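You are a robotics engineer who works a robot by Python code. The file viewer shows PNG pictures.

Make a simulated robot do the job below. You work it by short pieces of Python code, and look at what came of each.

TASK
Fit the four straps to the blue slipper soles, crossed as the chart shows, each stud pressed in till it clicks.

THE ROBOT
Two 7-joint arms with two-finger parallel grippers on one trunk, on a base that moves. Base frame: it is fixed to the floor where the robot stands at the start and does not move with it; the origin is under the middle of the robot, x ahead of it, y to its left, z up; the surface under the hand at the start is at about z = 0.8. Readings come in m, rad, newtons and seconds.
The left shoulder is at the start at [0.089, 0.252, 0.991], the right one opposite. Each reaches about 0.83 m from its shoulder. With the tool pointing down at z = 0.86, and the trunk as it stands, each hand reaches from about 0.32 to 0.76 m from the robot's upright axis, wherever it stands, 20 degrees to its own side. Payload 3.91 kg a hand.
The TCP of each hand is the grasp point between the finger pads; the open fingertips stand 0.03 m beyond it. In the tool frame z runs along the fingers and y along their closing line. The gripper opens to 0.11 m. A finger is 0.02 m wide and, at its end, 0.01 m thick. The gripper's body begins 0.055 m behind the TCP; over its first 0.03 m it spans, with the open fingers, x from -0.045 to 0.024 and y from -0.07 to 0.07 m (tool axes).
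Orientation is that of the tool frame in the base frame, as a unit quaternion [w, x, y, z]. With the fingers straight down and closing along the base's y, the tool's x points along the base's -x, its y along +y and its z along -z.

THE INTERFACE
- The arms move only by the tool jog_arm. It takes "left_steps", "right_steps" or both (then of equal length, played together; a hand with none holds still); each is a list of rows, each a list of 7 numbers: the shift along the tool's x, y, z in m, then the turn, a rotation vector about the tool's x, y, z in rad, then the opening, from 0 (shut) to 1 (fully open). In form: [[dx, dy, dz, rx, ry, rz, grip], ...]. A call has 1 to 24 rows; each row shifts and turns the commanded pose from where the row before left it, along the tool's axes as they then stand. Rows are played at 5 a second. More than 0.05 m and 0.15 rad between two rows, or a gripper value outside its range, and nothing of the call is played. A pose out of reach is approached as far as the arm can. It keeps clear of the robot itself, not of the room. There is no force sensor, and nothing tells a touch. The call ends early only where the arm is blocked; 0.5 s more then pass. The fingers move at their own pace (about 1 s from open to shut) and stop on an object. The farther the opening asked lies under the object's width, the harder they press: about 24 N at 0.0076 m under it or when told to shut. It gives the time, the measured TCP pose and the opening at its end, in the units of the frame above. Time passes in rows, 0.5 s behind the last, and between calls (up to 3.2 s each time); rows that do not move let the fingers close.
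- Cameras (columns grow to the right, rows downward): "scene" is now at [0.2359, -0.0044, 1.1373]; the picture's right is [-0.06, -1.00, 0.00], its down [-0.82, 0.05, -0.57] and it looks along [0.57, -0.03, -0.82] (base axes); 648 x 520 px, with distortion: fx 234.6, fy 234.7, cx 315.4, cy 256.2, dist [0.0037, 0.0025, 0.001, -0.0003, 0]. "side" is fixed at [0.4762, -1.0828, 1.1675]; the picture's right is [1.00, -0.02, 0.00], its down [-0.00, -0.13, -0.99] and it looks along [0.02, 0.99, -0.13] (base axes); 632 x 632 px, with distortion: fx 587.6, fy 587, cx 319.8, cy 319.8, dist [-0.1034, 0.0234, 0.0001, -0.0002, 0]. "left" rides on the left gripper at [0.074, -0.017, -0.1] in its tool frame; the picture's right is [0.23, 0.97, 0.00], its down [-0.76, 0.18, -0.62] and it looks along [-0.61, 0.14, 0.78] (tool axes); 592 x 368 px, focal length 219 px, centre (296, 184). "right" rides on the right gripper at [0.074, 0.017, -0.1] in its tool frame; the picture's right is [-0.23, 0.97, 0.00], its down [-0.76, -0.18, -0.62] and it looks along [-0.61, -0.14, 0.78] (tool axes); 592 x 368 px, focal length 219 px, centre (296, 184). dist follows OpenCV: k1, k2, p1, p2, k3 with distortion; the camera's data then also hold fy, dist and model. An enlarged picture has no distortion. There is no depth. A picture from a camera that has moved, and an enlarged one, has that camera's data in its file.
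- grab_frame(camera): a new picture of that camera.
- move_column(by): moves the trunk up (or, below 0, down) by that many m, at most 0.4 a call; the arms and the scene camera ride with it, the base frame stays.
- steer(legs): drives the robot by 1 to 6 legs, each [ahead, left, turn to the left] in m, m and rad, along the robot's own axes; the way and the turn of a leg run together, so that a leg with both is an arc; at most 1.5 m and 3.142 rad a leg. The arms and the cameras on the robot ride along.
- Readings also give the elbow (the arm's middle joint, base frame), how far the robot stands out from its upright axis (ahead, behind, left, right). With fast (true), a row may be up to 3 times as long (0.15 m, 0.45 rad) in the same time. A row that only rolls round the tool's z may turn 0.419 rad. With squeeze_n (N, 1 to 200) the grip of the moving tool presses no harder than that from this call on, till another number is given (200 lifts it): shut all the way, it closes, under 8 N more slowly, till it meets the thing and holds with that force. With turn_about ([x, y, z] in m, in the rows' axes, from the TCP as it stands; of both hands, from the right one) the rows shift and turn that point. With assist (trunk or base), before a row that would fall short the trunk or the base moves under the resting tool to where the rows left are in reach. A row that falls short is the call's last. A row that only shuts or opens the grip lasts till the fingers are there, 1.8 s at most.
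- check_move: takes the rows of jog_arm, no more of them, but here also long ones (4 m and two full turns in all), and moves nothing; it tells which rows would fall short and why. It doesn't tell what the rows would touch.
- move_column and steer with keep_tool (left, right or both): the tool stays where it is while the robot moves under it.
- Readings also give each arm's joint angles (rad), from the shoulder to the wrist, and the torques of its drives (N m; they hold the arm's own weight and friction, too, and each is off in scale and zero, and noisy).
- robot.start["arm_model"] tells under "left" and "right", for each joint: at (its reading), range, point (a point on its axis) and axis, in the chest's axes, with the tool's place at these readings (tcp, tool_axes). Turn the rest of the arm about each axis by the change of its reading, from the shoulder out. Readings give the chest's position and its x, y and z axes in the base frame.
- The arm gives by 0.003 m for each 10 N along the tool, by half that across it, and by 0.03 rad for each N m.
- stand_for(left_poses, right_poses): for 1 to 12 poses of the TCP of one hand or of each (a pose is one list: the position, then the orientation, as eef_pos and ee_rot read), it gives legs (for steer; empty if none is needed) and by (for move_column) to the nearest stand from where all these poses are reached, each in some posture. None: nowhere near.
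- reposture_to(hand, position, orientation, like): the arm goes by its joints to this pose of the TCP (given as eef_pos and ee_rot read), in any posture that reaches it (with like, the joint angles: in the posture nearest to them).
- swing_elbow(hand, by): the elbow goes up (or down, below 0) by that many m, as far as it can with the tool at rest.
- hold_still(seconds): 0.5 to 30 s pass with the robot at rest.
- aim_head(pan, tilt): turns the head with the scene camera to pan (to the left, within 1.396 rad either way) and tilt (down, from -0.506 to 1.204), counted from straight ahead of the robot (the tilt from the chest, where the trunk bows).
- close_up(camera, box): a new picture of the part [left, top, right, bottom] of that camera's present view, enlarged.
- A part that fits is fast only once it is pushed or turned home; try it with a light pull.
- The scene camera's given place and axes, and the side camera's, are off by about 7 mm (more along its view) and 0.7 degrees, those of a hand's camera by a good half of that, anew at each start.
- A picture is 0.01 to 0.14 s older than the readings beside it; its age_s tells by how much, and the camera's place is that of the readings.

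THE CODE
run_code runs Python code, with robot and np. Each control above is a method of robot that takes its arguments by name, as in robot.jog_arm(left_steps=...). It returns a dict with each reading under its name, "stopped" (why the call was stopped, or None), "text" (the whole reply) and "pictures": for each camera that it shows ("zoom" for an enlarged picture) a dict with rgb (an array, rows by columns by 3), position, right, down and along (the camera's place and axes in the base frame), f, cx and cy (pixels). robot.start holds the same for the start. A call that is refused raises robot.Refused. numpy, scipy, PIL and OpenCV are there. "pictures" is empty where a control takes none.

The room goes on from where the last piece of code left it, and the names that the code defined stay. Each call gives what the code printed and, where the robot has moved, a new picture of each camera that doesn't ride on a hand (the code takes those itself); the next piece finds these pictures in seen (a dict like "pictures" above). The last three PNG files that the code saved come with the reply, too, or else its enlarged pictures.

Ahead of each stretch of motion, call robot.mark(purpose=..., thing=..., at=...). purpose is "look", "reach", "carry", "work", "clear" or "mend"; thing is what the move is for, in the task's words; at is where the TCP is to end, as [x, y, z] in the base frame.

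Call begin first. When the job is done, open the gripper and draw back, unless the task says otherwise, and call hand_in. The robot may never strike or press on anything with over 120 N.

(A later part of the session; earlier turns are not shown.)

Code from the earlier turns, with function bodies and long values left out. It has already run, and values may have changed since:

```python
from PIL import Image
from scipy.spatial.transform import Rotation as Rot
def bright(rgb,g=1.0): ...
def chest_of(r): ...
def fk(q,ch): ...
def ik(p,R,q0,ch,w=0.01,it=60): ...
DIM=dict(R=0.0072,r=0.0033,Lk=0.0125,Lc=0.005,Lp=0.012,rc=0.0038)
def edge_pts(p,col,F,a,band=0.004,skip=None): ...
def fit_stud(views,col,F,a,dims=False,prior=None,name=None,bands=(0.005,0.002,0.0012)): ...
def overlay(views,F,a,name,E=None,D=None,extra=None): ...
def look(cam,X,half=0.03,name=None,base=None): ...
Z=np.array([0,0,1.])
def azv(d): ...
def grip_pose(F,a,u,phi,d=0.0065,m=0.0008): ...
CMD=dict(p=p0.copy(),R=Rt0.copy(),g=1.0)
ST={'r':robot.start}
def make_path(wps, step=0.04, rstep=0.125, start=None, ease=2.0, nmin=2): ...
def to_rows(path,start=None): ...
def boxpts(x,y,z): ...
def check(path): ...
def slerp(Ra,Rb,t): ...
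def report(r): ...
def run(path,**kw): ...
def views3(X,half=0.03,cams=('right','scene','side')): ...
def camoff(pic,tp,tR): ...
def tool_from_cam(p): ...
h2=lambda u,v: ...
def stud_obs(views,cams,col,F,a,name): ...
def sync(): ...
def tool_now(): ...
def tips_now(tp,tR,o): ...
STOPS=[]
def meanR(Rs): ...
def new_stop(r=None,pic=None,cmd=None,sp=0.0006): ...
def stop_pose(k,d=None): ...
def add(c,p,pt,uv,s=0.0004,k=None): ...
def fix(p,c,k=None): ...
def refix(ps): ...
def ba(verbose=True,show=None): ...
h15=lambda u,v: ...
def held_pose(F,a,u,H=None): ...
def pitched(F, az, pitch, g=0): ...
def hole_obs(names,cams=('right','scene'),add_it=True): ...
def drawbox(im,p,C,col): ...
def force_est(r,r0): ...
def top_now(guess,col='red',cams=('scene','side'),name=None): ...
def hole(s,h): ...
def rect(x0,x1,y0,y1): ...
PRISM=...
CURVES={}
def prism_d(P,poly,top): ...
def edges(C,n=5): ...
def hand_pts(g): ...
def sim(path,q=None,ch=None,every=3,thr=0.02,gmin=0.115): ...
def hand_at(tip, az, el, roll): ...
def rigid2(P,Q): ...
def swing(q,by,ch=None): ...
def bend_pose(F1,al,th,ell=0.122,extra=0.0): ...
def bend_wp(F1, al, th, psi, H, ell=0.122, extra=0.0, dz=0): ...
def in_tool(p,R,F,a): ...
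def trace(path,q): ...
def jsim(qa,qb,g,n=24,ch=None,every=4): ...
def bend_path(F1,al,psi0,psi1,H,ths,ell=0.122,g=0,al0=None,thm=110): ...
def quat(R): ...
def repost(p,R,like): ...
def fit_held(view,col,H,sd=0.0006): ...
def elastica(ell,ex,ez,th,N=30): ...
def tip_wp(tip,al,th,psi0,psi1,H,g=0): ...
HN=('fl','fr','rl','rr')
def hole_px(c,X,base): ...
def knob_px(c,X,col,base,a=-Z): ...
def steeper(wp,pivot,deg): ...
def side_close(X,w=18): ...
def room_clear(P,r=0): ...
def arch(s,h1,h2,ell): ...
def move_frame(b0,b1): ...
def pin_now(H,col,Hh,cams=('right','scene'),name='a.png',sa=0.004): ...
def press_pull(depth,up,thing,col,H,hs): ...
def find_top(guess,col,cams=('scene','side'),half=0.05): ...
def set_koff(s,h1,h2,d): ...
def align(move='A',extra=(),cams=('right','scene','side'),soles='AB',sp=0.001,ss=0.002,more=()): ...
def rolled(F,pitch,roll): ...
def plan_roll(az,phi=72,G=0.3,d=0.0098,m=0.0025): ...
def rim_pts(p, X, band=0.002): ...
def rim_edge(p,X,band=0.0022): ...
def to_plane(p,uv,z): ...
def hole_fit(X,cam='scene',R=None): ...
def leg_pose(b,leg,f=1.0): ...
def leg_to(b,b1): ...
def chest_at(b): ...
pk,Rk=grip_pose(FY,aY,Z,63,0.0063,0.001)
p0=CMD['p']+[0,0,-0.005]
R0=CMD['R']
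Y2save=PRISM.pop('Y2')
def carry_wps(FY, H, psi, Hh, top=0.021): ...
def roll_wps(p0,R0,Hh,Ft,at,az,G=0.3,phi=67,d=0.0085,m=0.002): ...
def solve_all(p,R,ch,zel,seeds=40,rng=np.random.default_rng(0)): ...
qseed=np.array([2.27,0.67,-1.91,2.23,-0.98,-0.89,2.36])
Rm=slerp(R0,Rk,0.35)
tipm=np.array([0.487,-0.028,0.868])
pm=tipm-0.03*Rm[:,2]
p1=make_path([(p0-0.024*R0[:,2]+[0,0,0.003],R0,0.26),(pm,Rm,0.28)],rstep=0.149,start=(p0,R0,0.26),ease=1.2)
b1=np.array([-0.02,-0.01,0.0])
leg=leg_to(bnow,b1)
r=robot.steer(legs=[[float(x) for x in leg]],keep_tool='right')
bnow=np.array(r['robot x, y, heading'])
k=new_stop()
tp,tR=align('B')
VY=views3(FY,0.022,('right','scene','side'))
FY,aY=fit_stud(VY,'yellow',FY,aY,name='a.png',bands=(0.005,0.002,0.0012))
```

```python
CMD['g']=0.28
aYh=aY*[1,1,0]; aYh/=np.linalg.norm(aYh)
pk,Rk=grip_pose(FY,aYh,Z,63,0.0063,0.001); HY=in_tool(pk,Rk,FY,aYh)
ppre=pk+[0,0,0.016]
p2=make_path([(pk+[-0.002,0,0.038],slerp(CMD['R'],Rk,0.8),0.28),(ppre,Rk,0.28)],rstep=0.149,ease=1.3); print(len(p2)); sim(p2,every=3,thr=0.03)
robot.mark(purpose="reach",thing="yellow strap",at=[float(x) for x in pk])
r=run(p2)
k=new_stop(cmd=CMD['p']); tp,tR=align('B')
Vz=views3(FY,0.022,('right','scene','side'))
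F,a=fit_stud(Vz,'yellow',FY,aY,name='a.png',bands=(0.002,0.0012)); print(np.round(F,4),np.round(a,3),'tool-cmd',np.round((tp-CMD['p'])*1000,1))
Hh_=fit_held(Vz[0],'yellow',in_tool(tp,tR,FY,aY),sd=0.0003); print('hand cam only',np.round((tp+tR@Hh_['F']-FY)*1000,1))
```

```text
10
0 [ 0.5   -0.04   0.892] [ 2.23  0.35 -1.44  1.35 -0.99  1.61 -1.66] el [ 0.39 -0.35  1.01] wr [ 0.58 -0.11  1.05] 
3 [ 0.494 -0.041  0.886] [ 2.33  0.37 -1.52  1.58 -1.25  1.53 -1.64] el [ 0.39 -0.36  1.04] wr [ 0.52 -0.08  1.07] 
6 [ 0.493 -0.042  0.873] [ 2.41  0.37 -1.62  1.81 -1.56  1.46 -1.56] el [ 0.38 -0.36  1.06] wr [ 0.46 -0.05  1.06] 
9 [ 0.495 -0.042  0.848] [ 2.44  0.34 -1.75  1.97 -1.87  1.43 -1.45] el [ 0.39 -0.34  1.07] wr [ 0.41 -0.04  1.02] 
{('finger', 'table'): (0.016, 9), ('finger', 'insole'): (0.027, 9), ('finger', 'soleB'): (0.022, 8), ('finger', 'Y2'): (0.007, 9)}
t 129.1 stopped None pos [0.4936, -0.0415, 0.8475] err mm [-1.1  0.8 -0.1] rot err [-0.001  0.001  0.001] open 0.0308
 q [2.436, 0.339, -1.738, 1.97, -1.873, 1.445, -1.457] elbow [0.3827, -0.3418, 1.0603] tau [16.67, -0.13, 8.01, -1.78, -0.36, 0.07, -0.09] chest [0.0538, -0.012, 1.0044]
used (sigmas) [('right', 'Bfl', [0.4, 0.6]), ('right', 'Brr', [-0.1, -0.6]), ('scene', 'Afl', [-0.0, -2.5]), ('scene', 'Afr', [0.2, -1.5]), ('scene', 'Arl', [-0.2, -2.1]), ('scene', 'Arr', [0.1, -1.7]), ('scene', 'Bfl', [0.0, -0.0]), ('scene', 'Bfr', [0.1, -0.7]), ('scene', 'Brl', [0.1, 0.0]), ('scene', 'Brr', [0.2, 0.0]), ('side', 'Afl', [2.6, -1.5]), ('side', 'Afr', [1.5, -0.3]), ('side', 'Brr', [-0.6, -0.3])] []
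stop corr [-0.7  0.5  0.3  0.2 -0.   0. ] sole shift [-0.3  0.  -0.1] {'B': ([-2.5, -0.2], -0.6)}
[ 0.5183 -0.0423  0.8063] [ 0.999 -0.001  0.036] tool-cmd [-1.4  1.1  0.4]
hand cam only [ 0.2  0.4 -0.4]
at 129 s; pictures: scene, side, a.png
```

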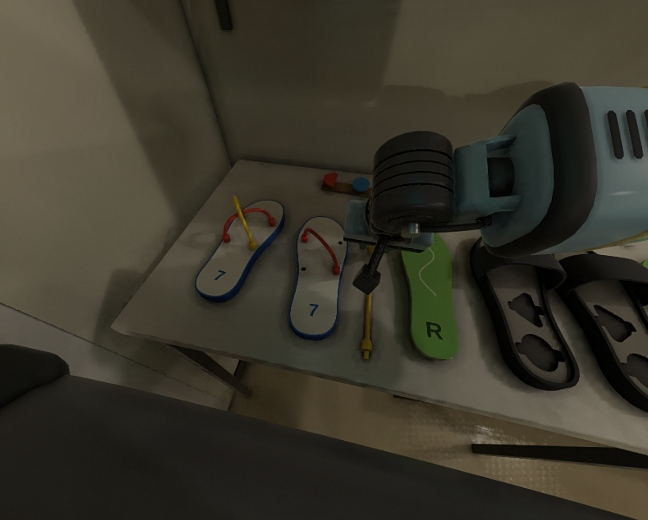

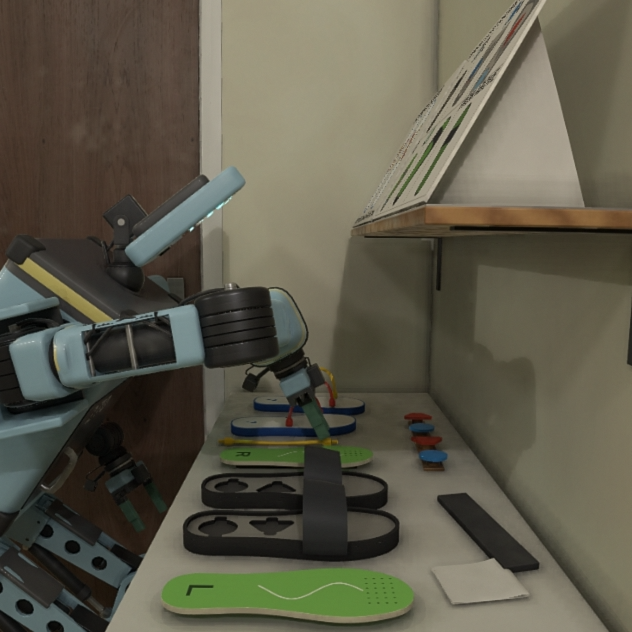

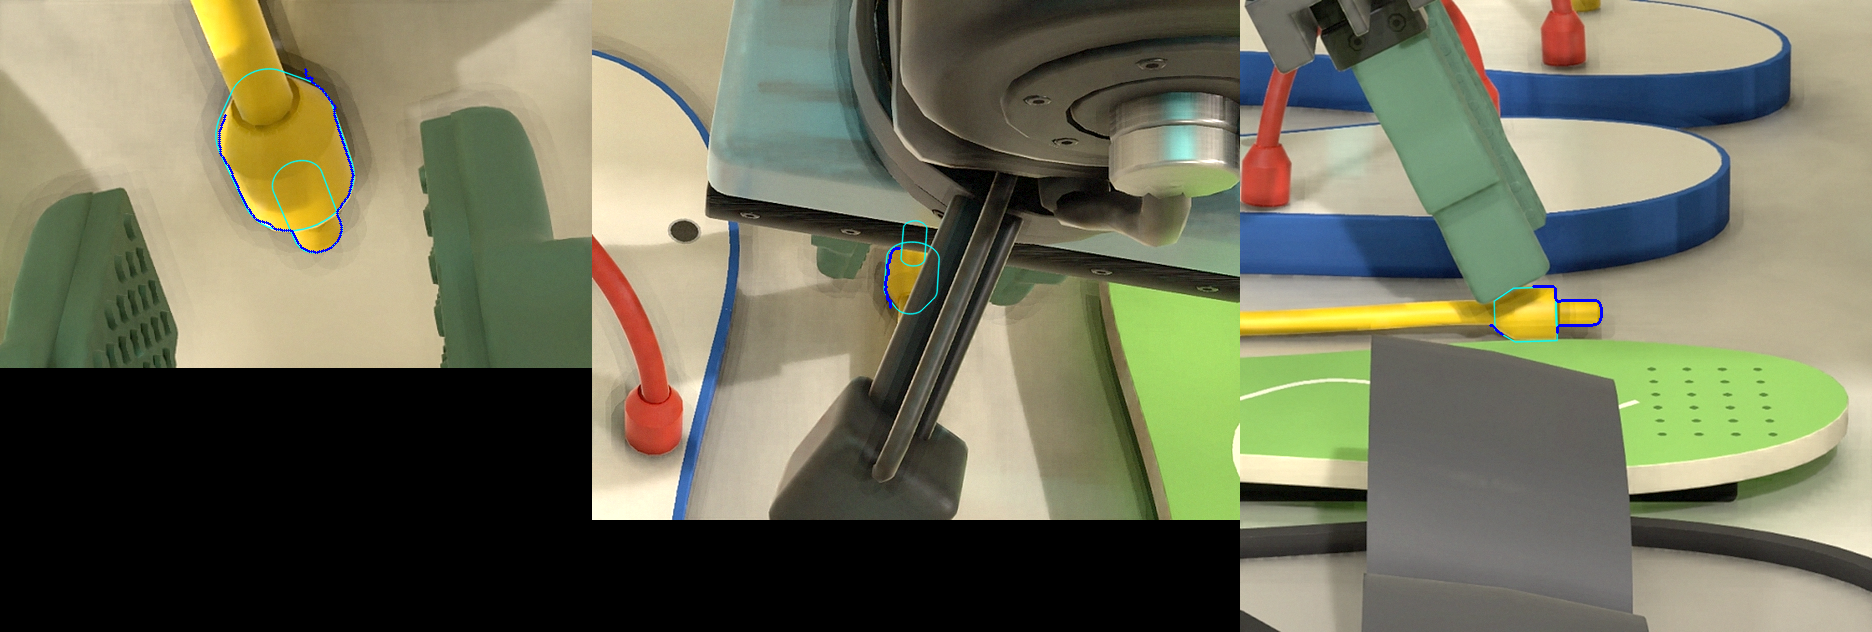

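```python
pk2=pk+[0.0013,-0.0008,-0.0003]
r=run([(pk2+[0,0,0.009],Rk,0.28),(pk2+[0,0,0.002],Rk,0.26),(pk2,Rk,0.24),(pk2,Rk,0)])
k=new_stop(); tp,tR=align('B')
Vz=views3(FY,0.022,('right','side'))
F,a=fit_stud(Vz,'yellow',FY,aY,name='a.png',prior=lambda FF,aa:np.r_[(aa-aY)/0.0005,(tR.T@(FF-tp))[1]/0.0002],bands=(0.002,0.0012)); HELD=in_tool(tp,tR,F,a)
print(np.round(F,4),np.round(a,3),'tool-cmd',np.round((tp-CMD['p'])*1000,1),{k_:np.round(v,4) for k_,v in HELD.items()})
```

```text
t 130.4 stopped None pos [0.4927, -0.0412, 0.8313] err mm [-3.3  1.9  0. ] rot err [-0.001 -0.001  0.001] open 0.0128
 q [2.409, 0.333, -1.759, 1.972, -1.913, 1.429, -1.44] elbow [0.3887, -0.344, 1.0533] tau [15.12, 0.53, 7.07, -1.51, -0.15, 0.06, -0.14] chest [0.0537, -0.012, 1.0044]
used (sigmas) [('right', 'Bfl', [0.1, 0.4]), ('right', 'Bfr', [0.0, 0.3]), ('right', 'Brr', [-0.0, -0.3]), ('scene', 'Afr', [0.1, -1.4]), ('scene', 'Arl', [-0.4, -2.0]), ('scene', 'Arr', [-0.0, -1.6]), ('scene', 'Bfl', [-0.1, -0.0]), ('scene', 'Brl', [0.1, 0.1]), ('scene', 'Brr', [0.1, -0.0]), ('side', 'Afl', [2.6, -1.5]), ('side', 'Afr', [1.5, -0.3]), ('side', 'Bfl', [0.2, -0.6]), ('side', 'Brr', [-0.3, -0.2])] []
stop corr [ 0.4  0.   1.2  0.2 -0.1 -0.1] sole shift [0.1 0.  0.1] {'B': ([-2.3, -0.2], -0.5)}
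[ 0.5183 -0.0417  0.8067] [ 1.    -0.016  0.015] tool-cmd [-3.   1.8  1.2] {'F': array([-0.0108, -0.    ,  0.0345]), 'a': array([-8.972e-01, -6.000e-04,  4.415e-01])}
at 130 s; pictures: scene, side, a.png
```

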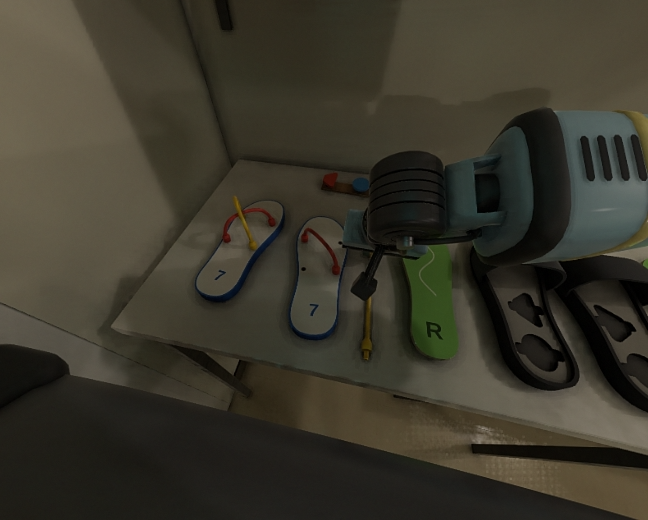

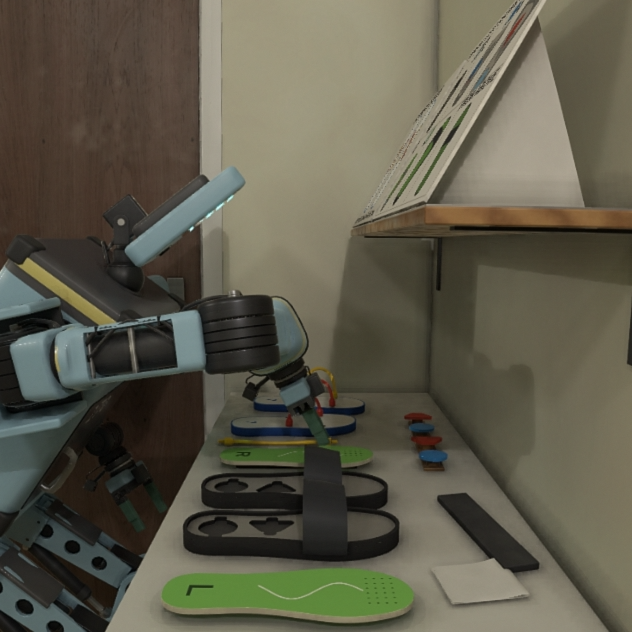

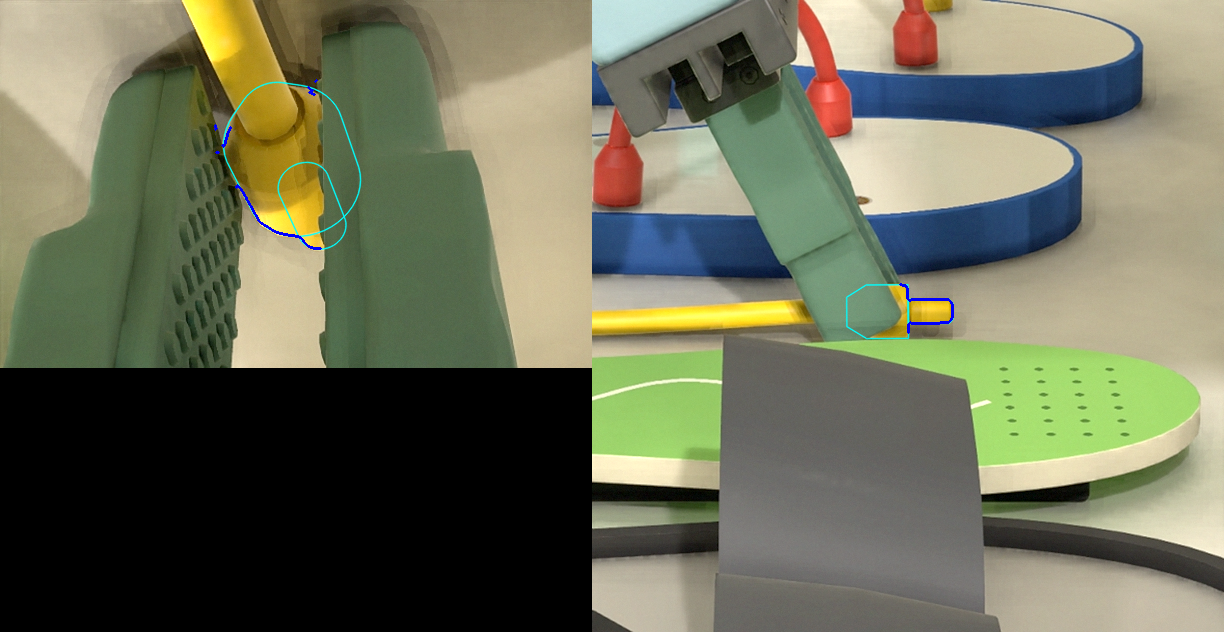

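```python
PRISM.pop('Y2',None); HELD['a'][1]=0; HELD['a']/=np.linalg.norm(HELD['a']); HELD['F'][1]=0
Hfr=hole('B','fr'); Hrl=hole('B','rl'); CURVES['redB']=arch('B','fl','rr',0.122); ch1=chest_of(ST['r']); FtY=Hfr+[0,0,0.195]
Fc=CMD['p']+CMD['R']@HELD['F']
for psi in (60,68):
    pc=make_path(carry_wps(Fc,HELD,psi,Hfr),rstep=0.149,ease=1.5); print('== psi',psi,'carry rows',len(pc))
    ps,Rs=held_pose(Hfr,-Z,-azv(psi),HELD); q1=sim(pc+[(ps,Rs,0)],every=5,thr=0.03)
    pbk=make_path([(ps-0.028*Rs[:,2],Rs,0.3),hand_at(Hfr-azv(psi)*0.03+[0,0,0.06],psi,24,12)+(0.3,)],start=(ps,Rs,0.3),rstep=0.149,ease=1.2)
    CURVES['stalk']=(np.array([Hfr+[0,0,z] for z in np.linspace(0.0,0.207,22)]),0.005)
    qa=sim(pbk,q1,every=9)
    ps0=50; pg,Rg=grip_pose(FtY,Z,-azv(ps0),65,0.0078,0.0018); tipg=pg+0.03*Rg[:,2]; pp,Rp=hand_at(tipg-azv(ps0)*0.028+[0,0,-0.005],ps0,-23,179.9)
    qb,e=ik(pp,Rp,qseed,ch1); qb=swing(qb,0.97-fk(qb,ch1)[2][3][2],ch1); print(np.round(qb,2)); jsim(qa,qb,0.3)
    CURVES.pop('stalk')
```

```text
== psi 60 carry rows 20
0 [ 0.497 -0.043  0.84 ] [ 2.42  0.34 -1.74  1.93 -1.84  1.43 -1.51] el [ 0.39 -0.35  1.06] wr [ 0.42 -0.04  1.01] 
5 [ 0.514 -0.034  0.889] [ 2.4   0.26 -1.59  1.46 -1.28  1.6  -1.48] el [ 0.39 -0.32  1.06] wr [ 0.53 -0.04  1.08] 
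10 [ 0.516 -0.029  0.903] [ 2.29  0.38 -1.49  1.42 -1.03  1.44 -1.06] el [ 0.39 -0.36  1.02] wr [ 0.57 -0.11  1.07] 
15 [ 0.509 -0.015  0.899] [ 2.23  0.64 -1.53  1.85 -1.26  0.77 -0.39] el [ 0.36 -0.44  1.  ] wr [ 0.49 -0.16  1.02] 
20 [ 0.492 -0.003  0.842] [ 2.    0.69 -1.56  2.14 -2.46  0.59  0.79] el [ 0.34 -0.45  0.94] wr [ 0.41 -0.15  0.93] 
{('finger', 'table'): (0.009, 0), ('finger', 'soleB'): (0.002, 20), ('finger', 'redB'): (0.027, 18), ('body', 'table'): (0.028, 20), ('body', 'redB'): (0.027, 0), ('fore', 'band'): (0.028, 20), ('body', 'insole'): (0.02, 20), ('wrist', 'insole'): (0.036, 20)}
0 [ 0.486 -0.014  0.847] [ 2.01  0.73 -1.56  2.17 -2.44  0.58  0.79] el [ 0.33 -0.46  0.94] wr [ 0.4  -0.16  0.93] 
3 [ 0.477 -0.03   0.89 ] [ 2.03  0.8  -1.47  2.25 -2.34  0.61  0.94] el [ 0.32 -0.48  0.95] wr [ 0.39 -0.18  0.97] 
{('finger', 'soleB'): (0.007, 0), ('finger', 'stalk'): (0.014, 0), ('body', 'insole'): (0.019, 0), ('fore', 'band'): (0.035, 0)}
[ 2.14  0.7  -1.8   2.29 -0.9  -0.92  2.16]
0 [ 0.477 -0.03   0.89 ] z [ 0.46  0.79 -0.41] el [ 0.32 -0.48  0.95] wr [ 0.39 -0.18  0.97]
4 [0.429 0.002 0.9  ] z [ 0.23  0.92 -0.3 ] el [ 0.33 -0.48  0.96] wr [ 0.39 -0.17  0.96]
8 [0.397 0.019 0.926] z [ 0.09  0.99 -0.12] el [ 0.33 -0.47  0.96] wr [ 0.38 -0.17  0.95]
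12 [0.387 0.025 0.957] z [0.06 0.99 0.1 ] el [ 0.33 -0.47  0.96] wr [ 0.38 -0.16  0.94]
16 [0.401 0.02  0.983] z [0.16 0.95 0.28] el [ 0.34 -0.46  0.96] wr [ 0.37 -0.16  0.93]
20 [0.432 0.005 0.994] z [0.35 0.85 0.39] el [ 0.34 -0.46  0.97] wr [ 0.37 -0.16  0.92]
24 [ 0.472 -0.02   0.985] z [0.59 0.71 0.39] el [ 0.34 -0.46  0.97] wr [ 0.36 -0.15  0.91]
{('finger', 'redB'): (0.01, 4), ('finger', 'stalk'): (0.016, 23), ('fore', 'sandal'): (0.033, 24)}
== psi 68 carry rows 19
0 [ 0.497 -0.043  0.84 ] [ 2.42  0.34 -1.74  1.93 -1.84  1.43 -1.51] el [ 0.39 -0.35  1.06] wr [ 0.42 -0.04  1.01] 
5 [ 0.514 -0.034  0.89 ] [ 2.4   0.26 -1.59  1.44 -1.27  1.61 -1.5 ] el [ 0.39 -0.32  1.06] wr [ 0.53 -0.04  1.08] 
10 [ 0.517 -0.029  0.903] [ 2.28  0.39 -1.48  1.4  -1.01  1.44 -1.09] el [ 0.39 -0.36  1.02] wr [ 0.57 -0.12  1.06] 
15 [ 0.506 -0.01   0.894] [ 2.18  0.65 -1.52  1.85 -1.22  0.71 -0.45] el [ 0.35 -0.44  0.99] wr [ 0.49 -0.16  1.  ] 
19 [ 0.496 -0.004  0.842] [ 2.09  0.7  -1.65  2.06 -2.15  0.4   0.48] el [ 0.34 -0.46  0.96] wr [ 0.43 -0.16  0.93] 
{('finger', 'table'): (0.009, 0), ('finger', 'soleB'): (0.002, 19), ('finger', 'redB'): (0.027, 17), ('body', 'table'): (0.028, 19), ('body', 'redB'): (0.027, 0), ('wrist', 'band'): (0.029, 19), ('fore', 'band'): (0.016, 19), ('body', 'insole'): (0.018, 19), ('wrist', 'insole'): (0.036, 19)}
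0 [ 0.491 -0.016  0.847] [ 2.11  0.74 -1.66  2.09 -2.12  0.39  0.47] el [ 0.33 -0.47  0.97] wr [ 0.43 -0.17  0.93] 
3 [ 0.484 -0.033  0.89 ] [ 2.16  0.82 -1.6   2.16 -1.99  0.41  0.6 ] el [ 0.32 -0.49  0.98] wr [ 0.42 -0.19  0.97] 
{('finger', 'soleB'): (0.007, 0), ('finger', 'stalk'): (0.014, 0), ('body', 'insole'): (0.017, 0), ('wrist', 'band'): (0.029, 0), ('fore', 'band'): (0.023, 0)}
[ 2.14  0.7  -1.8   2.29 -0.9  -0.92  2.16]
0 [ 0.484 -0.033  0.89 ] z [ 0.34  0.85 -0.41] el [ 0.32 -0.49  0.98] wr [ 0.42 -0.19  0.97]
4 [ 0.45  -0.006  0.91 ] z [ 0.21  0.95 -0.25] el [ 0.32 -0.48  0.98] wr [ 0.41 -0.19  0.96]
8 [0.428 0.01  0.937] z [ 0.15  0.99 -0.05] el [ 0.33 -0.48  0.98] wr [ 0.4  -0.18  0.95]
12 [0.422 0.014 0.963] z [0.16 0.98 0.14] el [ 0.33 -0.47  0.97] wr [ 0.39 -0.17  0.94]
16 [0.43  0.01  0.983] z [0.26 0.92 0.29] el [ 0.34 -0.47  0.97] wr [ 0.38 -0.16  0.93]
20 [ 0.449 -0.002  0.991] z [0.41 0.83 0.38] el [ 0.34 -0.46  0.97] wr [ 0.37 -0.16  0.92]
24 [ 0.472 -0.02   0.985] z [0.59 0.71 0.39] el [ 0.34 -0.46  0.97] wr [ 0.36 -0.15  0.91]
{('finger', 'redB'): (0.024, 5), ('finger', 'stalk'): (0.014, 3), ('fore', 'sandal'): (0.033, 24)}
at 130 s; pictures: none, as the robot has not moved
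```

```python
psi=66
pc=make_path(carry_wps(Fc,HELD,psi,Hfr,top=0.0195),rstep=0.149,ease=1.5); sim(pc,every=0,thr=0.02); check(pc)
robot.mark(purpose="carry",thing="yellow strap",at=[float(x) for x in pc[-1][0]])
r=run(pc)
k=new_stop(); tp,tR=align('B'); F,a=pin_now(HELD,'yellow',hole('B','fr'),cams=('right','scene','side'),sa=0.001)
```

```text
{('finger', 'table'): (0.009, 0), ('fore', 'band'): (0.034, 18)}
every row is in reach
t 134.7 stopped None pos [0.4928, -0.0038, 0.86] err mm [-2.1  0.3 -2. ] rot err [-0.     0.002 -0.001] open 0.0128
 q [2.039, 0.71, -1.543, 2.098, -2.168, 0.506, 0.51] elbow [0.3362, -0.456, 0.9506] tau [16.05, 0.17, 8.36, 0.93, -0.1, -0.98, -0.15] chest [0.0539, -0.0111, 1.006]
used (sigmas) [('right', 'Arl', [0.1, -1.3]), ('right', 'Arr', [0.8, -0.6]), ('right', 'Bfl', [-0.3, 0.6]), ('right', 'Brr', [-0.2, 1.5]), ('scene', 'Afr', [0.1, -1.5]), ('scene', 'Arl', [-0.4, -2.1]), ('scene', 'Arr', [0.1, -1.8]), ('scene', 'Bfl', [-0.6, -0.2]), ('scene', 'Brl', [-0.1, -0.7]), ('scene', 'Brr', [-0.0, -0.4])] []
stop corr [ 0.3 -1.   0.6  0.6 -0.  -0.9] sole shift [0.1 0.2 0.2] {'B': ([-2.2, 0.0], -0.3)}
in tool {'F': array([-0.0106,  0.0001,  0.034 ]), 'a': array([-0.8971,  0.0023,  0.4418])} a [ 0.001  0.    -1.   ] tip-hole [-1.9 -1.3  7.1]
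at 138 s; pictures: scene, side, a.png
```

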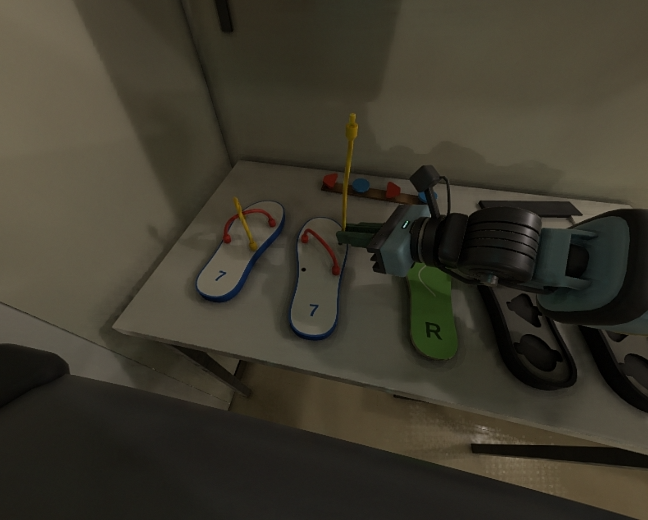

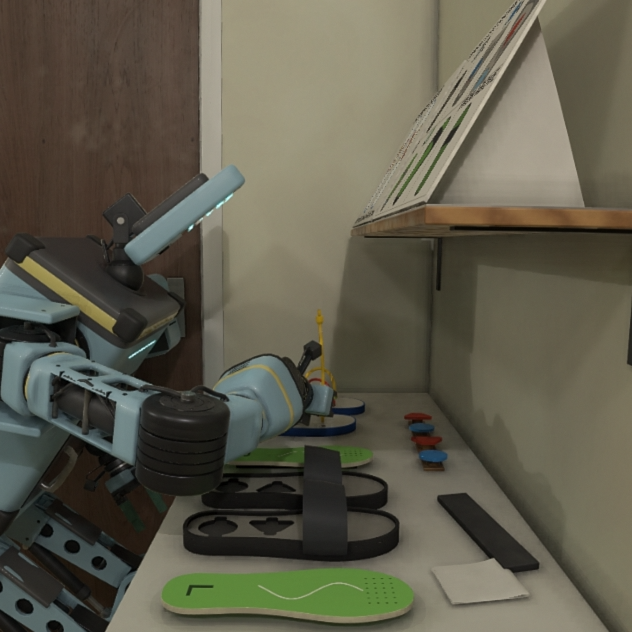

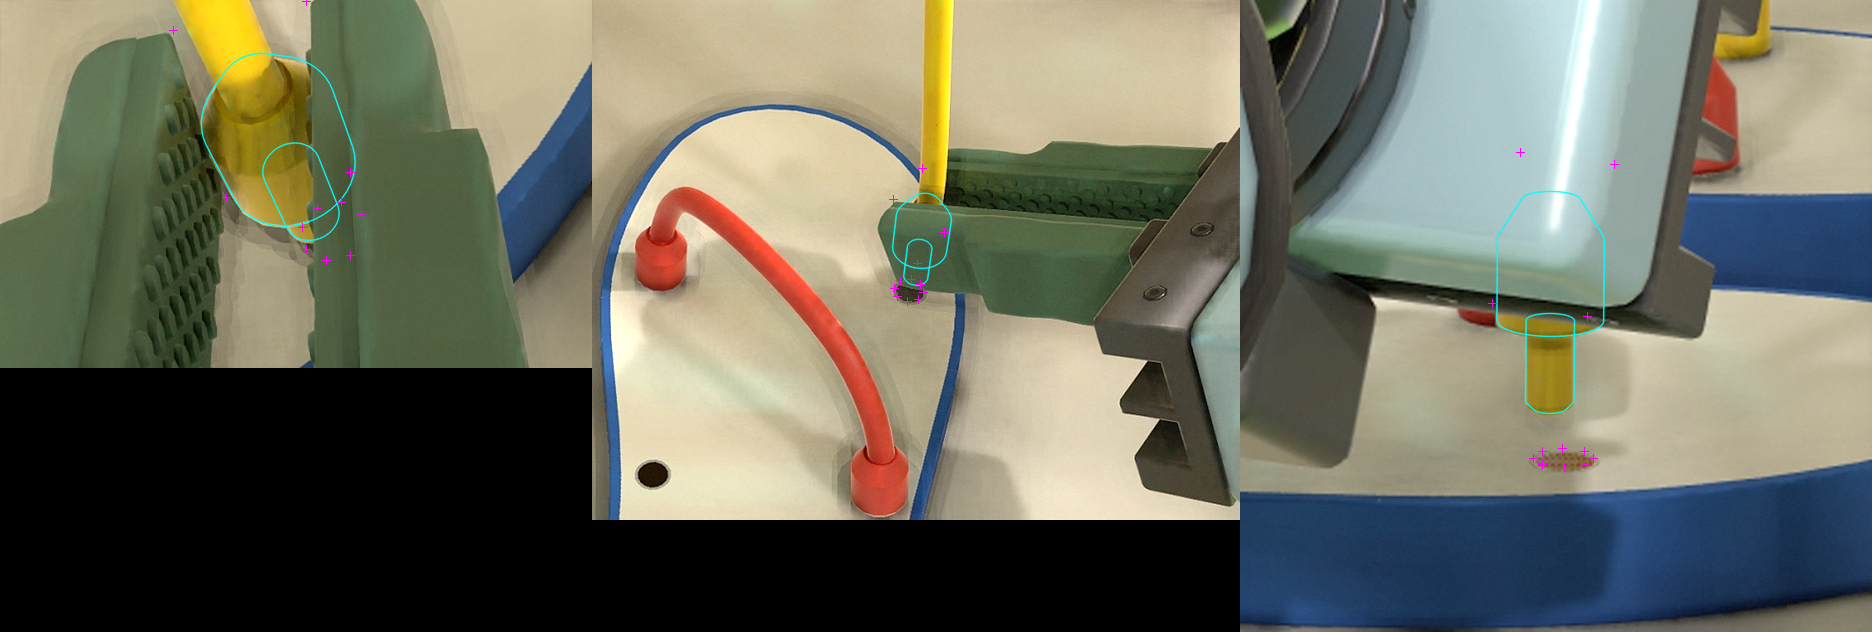

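```python
p_=CMD['p'].copy(); R_=CMD['R']; e_=F+a*DIM['Lp']-hole('B','fr')
tgt=p_+[-e_[0],-e_[1],-0.005]
robot.mark(purpose="carry",thing="yellow strap",at=[float(x) for x in tgt])
r=run([(p_+[-e_[0]*0.8,-e_[1]*0.8,-0.0025],R_,0),(tgt,R_,0)])
k=new_stop(); tp,tR=align('B'); F,a=pin_now(HELD,'yellow',hole('B','fr'),cams=('right','scene','side'),sa=0.001)
```

```text
t 138.2 stopped None pos [0.4968, -0.003, 0.8548] err mm [-0.  -0.1 -2.2] rot err [-0.002  0.002 -0.001] open 0.0128
 q [2.026, 0.702, -1.546, 2.084, -2.173, 0.497, 0.499] elbow [0.3375, -0.4553, 0.9474] tau [15.09, -0.35, 8.71, 1.09, -0.27, -0.94, -0.12] chest [0.054, -0.0111, 1.006]
used (sigmas) [('right', 'Arl', [-0.0, -1.1]), ('right', 'Arr', [0.6, -0.4]), ('right', 'Bfl', [-0.5, 0.7]), ('right', 'Brr', [-0.1, 1.3]), ('scene', 'Afr', [0.1, -1.4]), ('scene', 'Arl', [-0.4, -2.0]), ('scene', 'Arr', [0.1, -1.7]), ('scene', 'Bfl', [-0.4, -0.2]), ('scene', 'Brl', [-0.1, -0.8]), ('scene', 'Brr', [-0.1, -0.3])] []
stop corr [-0.4 -0.9  0.6  0.6  0.1 -0.5] sole shift [ 0.1  0.  -0.1] {'B': ([-2.2, 0.1], -0.4)}
in tool {'F': array([-0.0111, -0.0002,  0.0346]), 'a': array([-0.8977, -0.0011,  0.4406])} a [-0.003 -0.    -1.   ] tip-hole [0.7 0.3 0.9]
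at 138 s; pictures: scene, side, a.png
```

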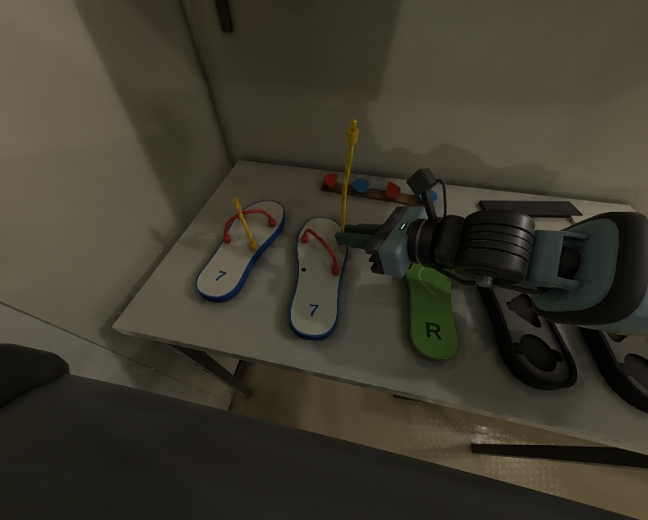

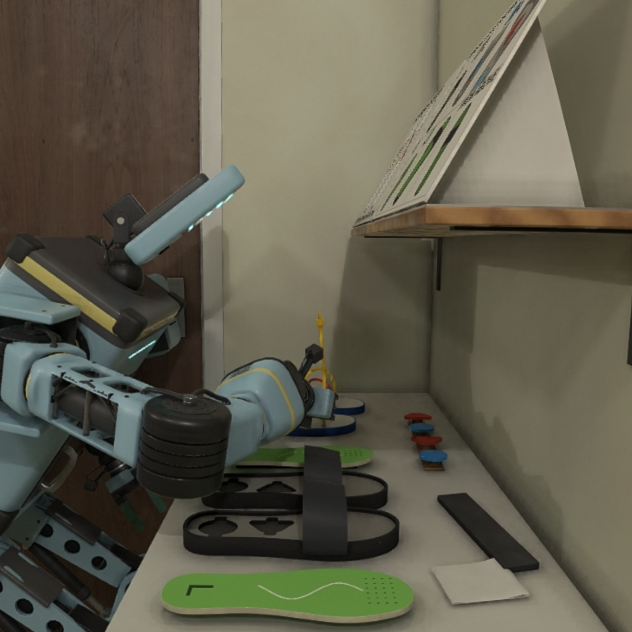

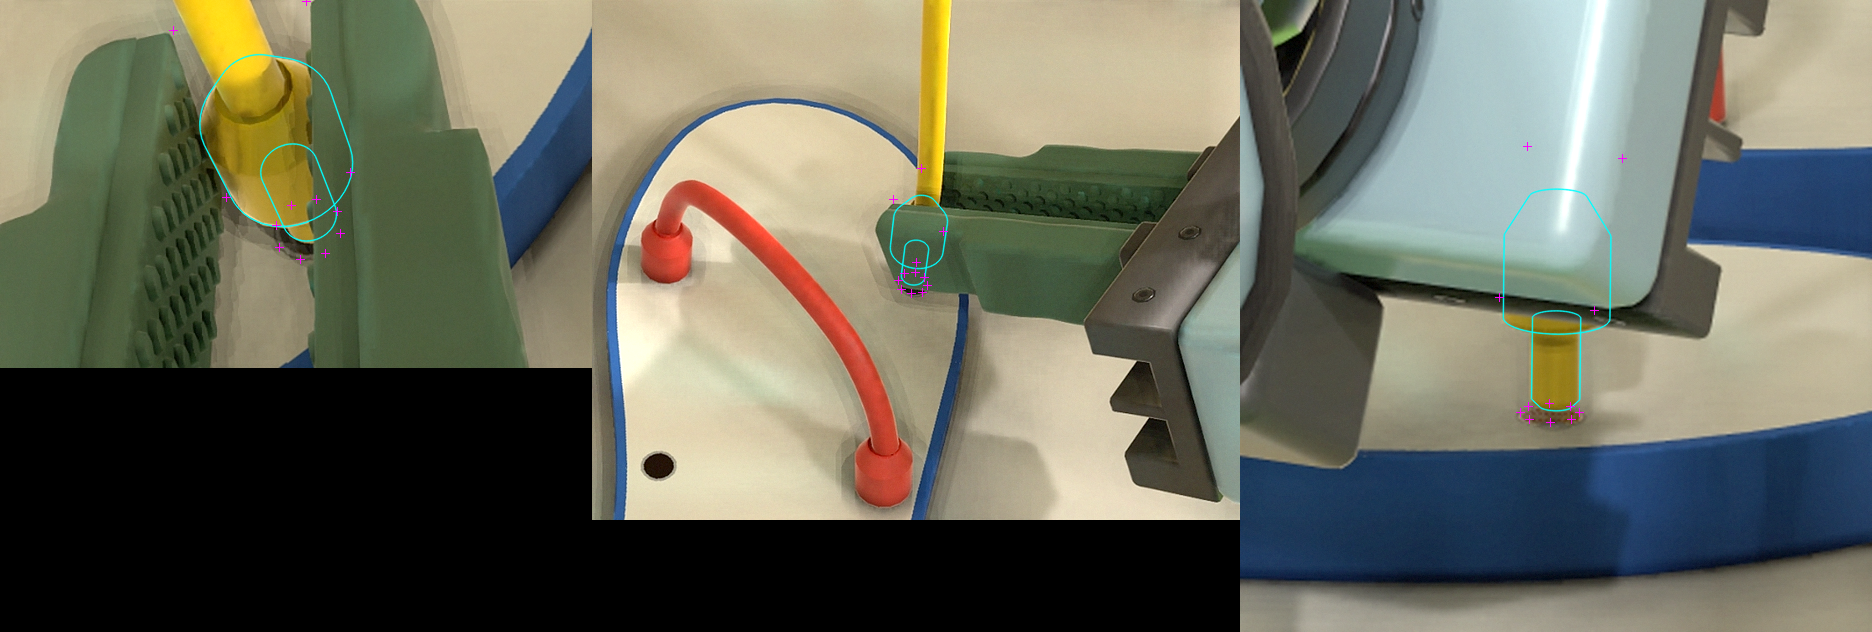

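```python
r_free=ST['r']
p_=CMD['p'].copy(); R_=CMD['R']; e_=F+a*DIM['Lp']-hole('B','fr')
tgt=p_+[-e_[0],-e_[1],-0.0065]
robot.mark(purpose="work",thing="yellow strap stud into the sole",at=[float(x) for x in tgt])
r=run([(p_+[-e_[0],-e_[1],-0.001],R_,0),(p_+[-e_[0],-e_[1],-0.0037],R_,0),(tgt,R_,0)])
print('F',np.round(force_est(r,r_free),1))
k=new_stop(); tp,tR=align('B'); F,a=pin_now(HELD,'yellow',hole('B','fr'),cams=('right','scene','side'),sa=0.001)
```

```text
t 139.3 stopped None pos [0.4963, -0.0022, 0.85] err mm [ 0.2  1.  -0.5] rot err [ 0.005 -0.004 -0.002] open 0.0128
 q [2.004, 0.703, -1.541, 2.082, -2.201, 0.494, 0.504] elbow [0.3379, -0.4547, 0.9388] tau [13.27, 0.29, 6.97, 2.09, 0.13, -0.32, -0.05] chest [0.0539, -0.0111, 1.006]
F [3.9 3.5 2.4]
used (sigmas) [('right', 'Arl', [0.2, -1.0]), ('right', 'Arr', [0.8, -0.4]), ('right', 'Bfl', [-0.5, 0.6]), ('right', 'Brr', [-0.2, 1.3]), ('scene', 'Afr', [0.2, -1.4]), ('scene', 'Arl', [-0.4, -2.1]), ('scene', 'Arr', [0.1, -1.8]), ('scene', 'Bfl', [-0.5, -0.2]), ('scene', 'Brl', [-0.1, -0.8]), ('scene', 'Brr', [-0.0, -0.3])] []
stop corr [-0.1 -1.1  0.2  0.4  0.  -0.7] sole shift [ 0.6 -0.4 -0. ] {'B': ([-1.6, -0.3], -0.4)}
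in tool {'F': array([-0.0095, -0.0001,  0.0333]), 'a': array([-0.8564, -0.0374,  0.5149])} a [ 0.004  0.097 -0.995] tip-hole [ 0.1  1.6 -2.1]
at 139 s; pictures: scene, side, a.png
```

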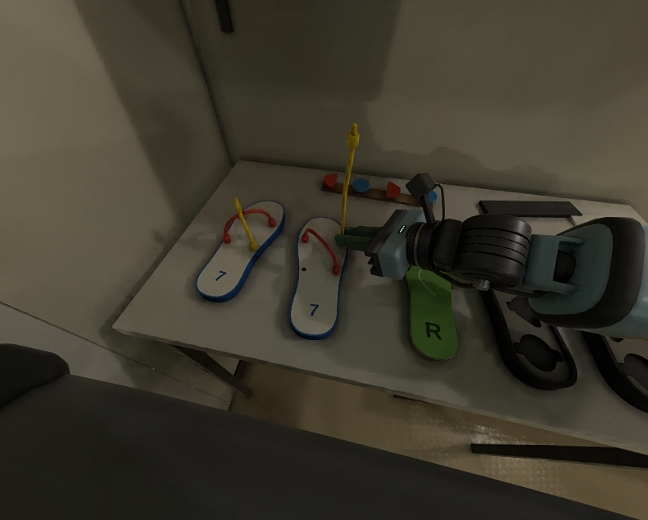

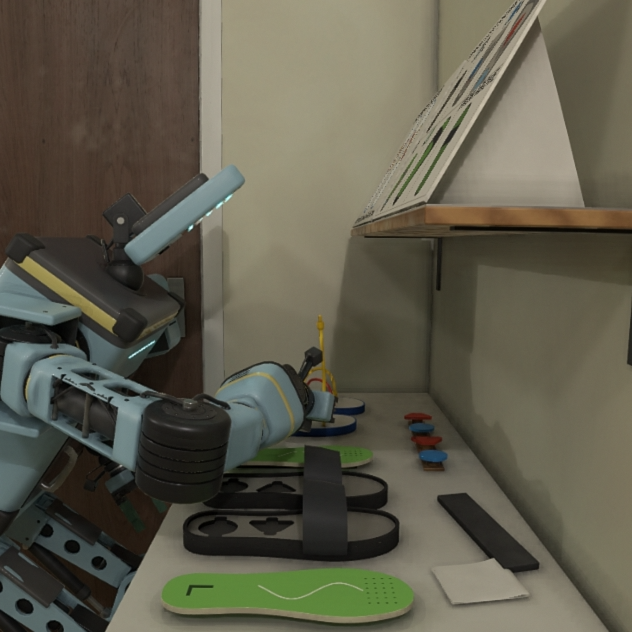

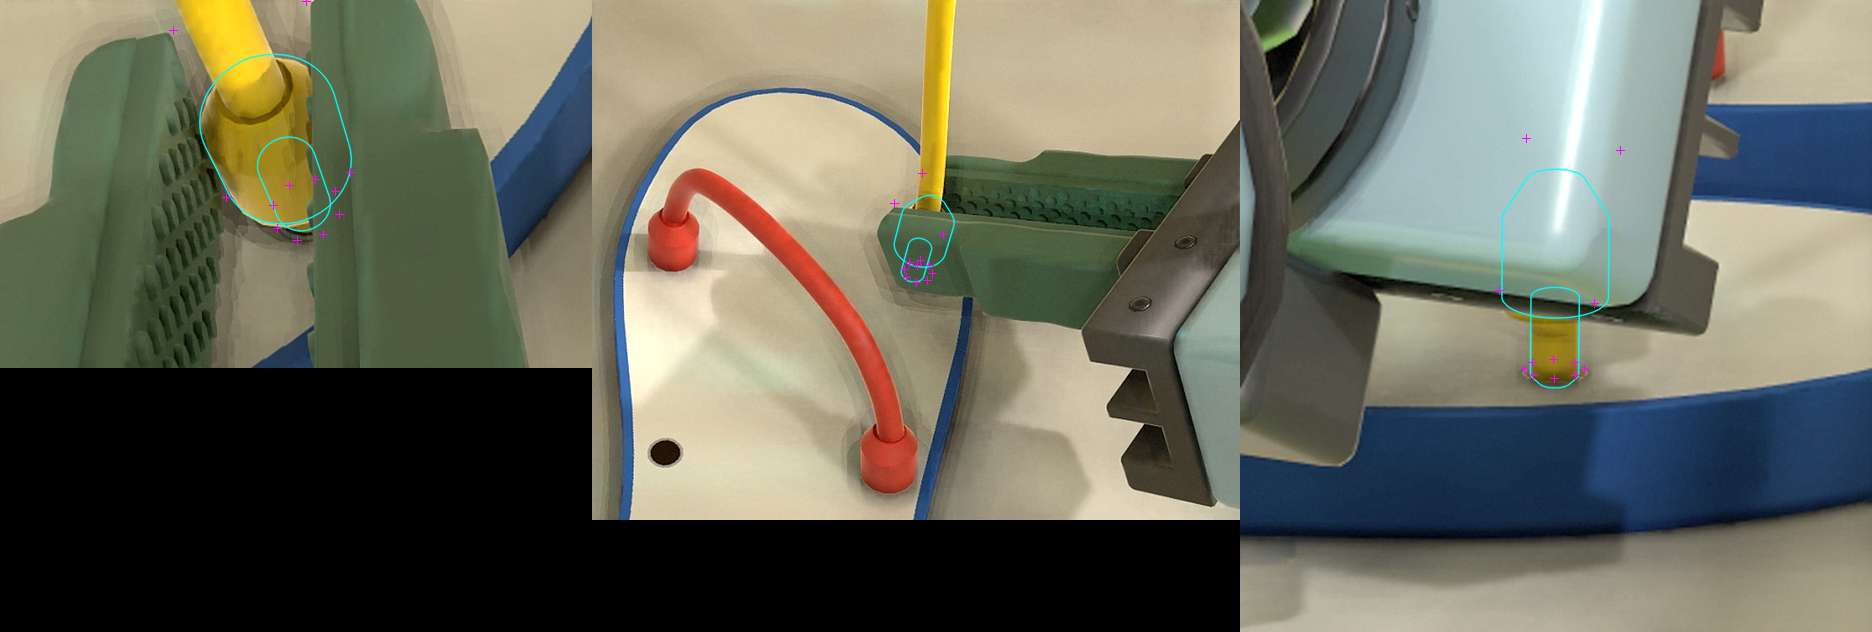

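```python
press_pull(0.0135,0.0055,"yellow strap stud into the sole",'yellow',HELD,('B','fr'))
```

```text
t 140.5 stopped None pos [0.4957, -0.0031, 0.8413] err mm [-0.4  0.1  4.3] rot err [ 0.01  -0.009 -0.001] open 0.0128
 q [1.972, 0.703, -1.538, 2.075, -2.225, 0.478, 0.497] elbow [0.3372, -0.4539, 0.9336] tau [10.68, 0.33, 3.59, 0.64, 0.33, 0.78, -0.16] chest [0.0535, -0.0112, 1.006]
F [1.8 1.3 9.6]
F-hole [ 0.2  1.6 -1.1]
overtravel 0.004011080624284125
t 141.4 stopped None pos [0.4951, -0.0029, 0.8444] err mm [-1.   0.3 -2.1] rot err [-0.003  0.001 -0.   ] open 0.0128
 q [1.99, 0.698, -1.536, 2.082, -2.203, 0.504, 0.497] elbow [0.3399, -0.4522, 0.9393] tau [16.19, -0.7, 9.21, 1.72, -0.1, -1.22, -0.11] chest [0.0539, -0.0111, 1.0059]
F [ 1.7  0.9 -1.9]
at 141 s; pictures: scene, side, a.png
```

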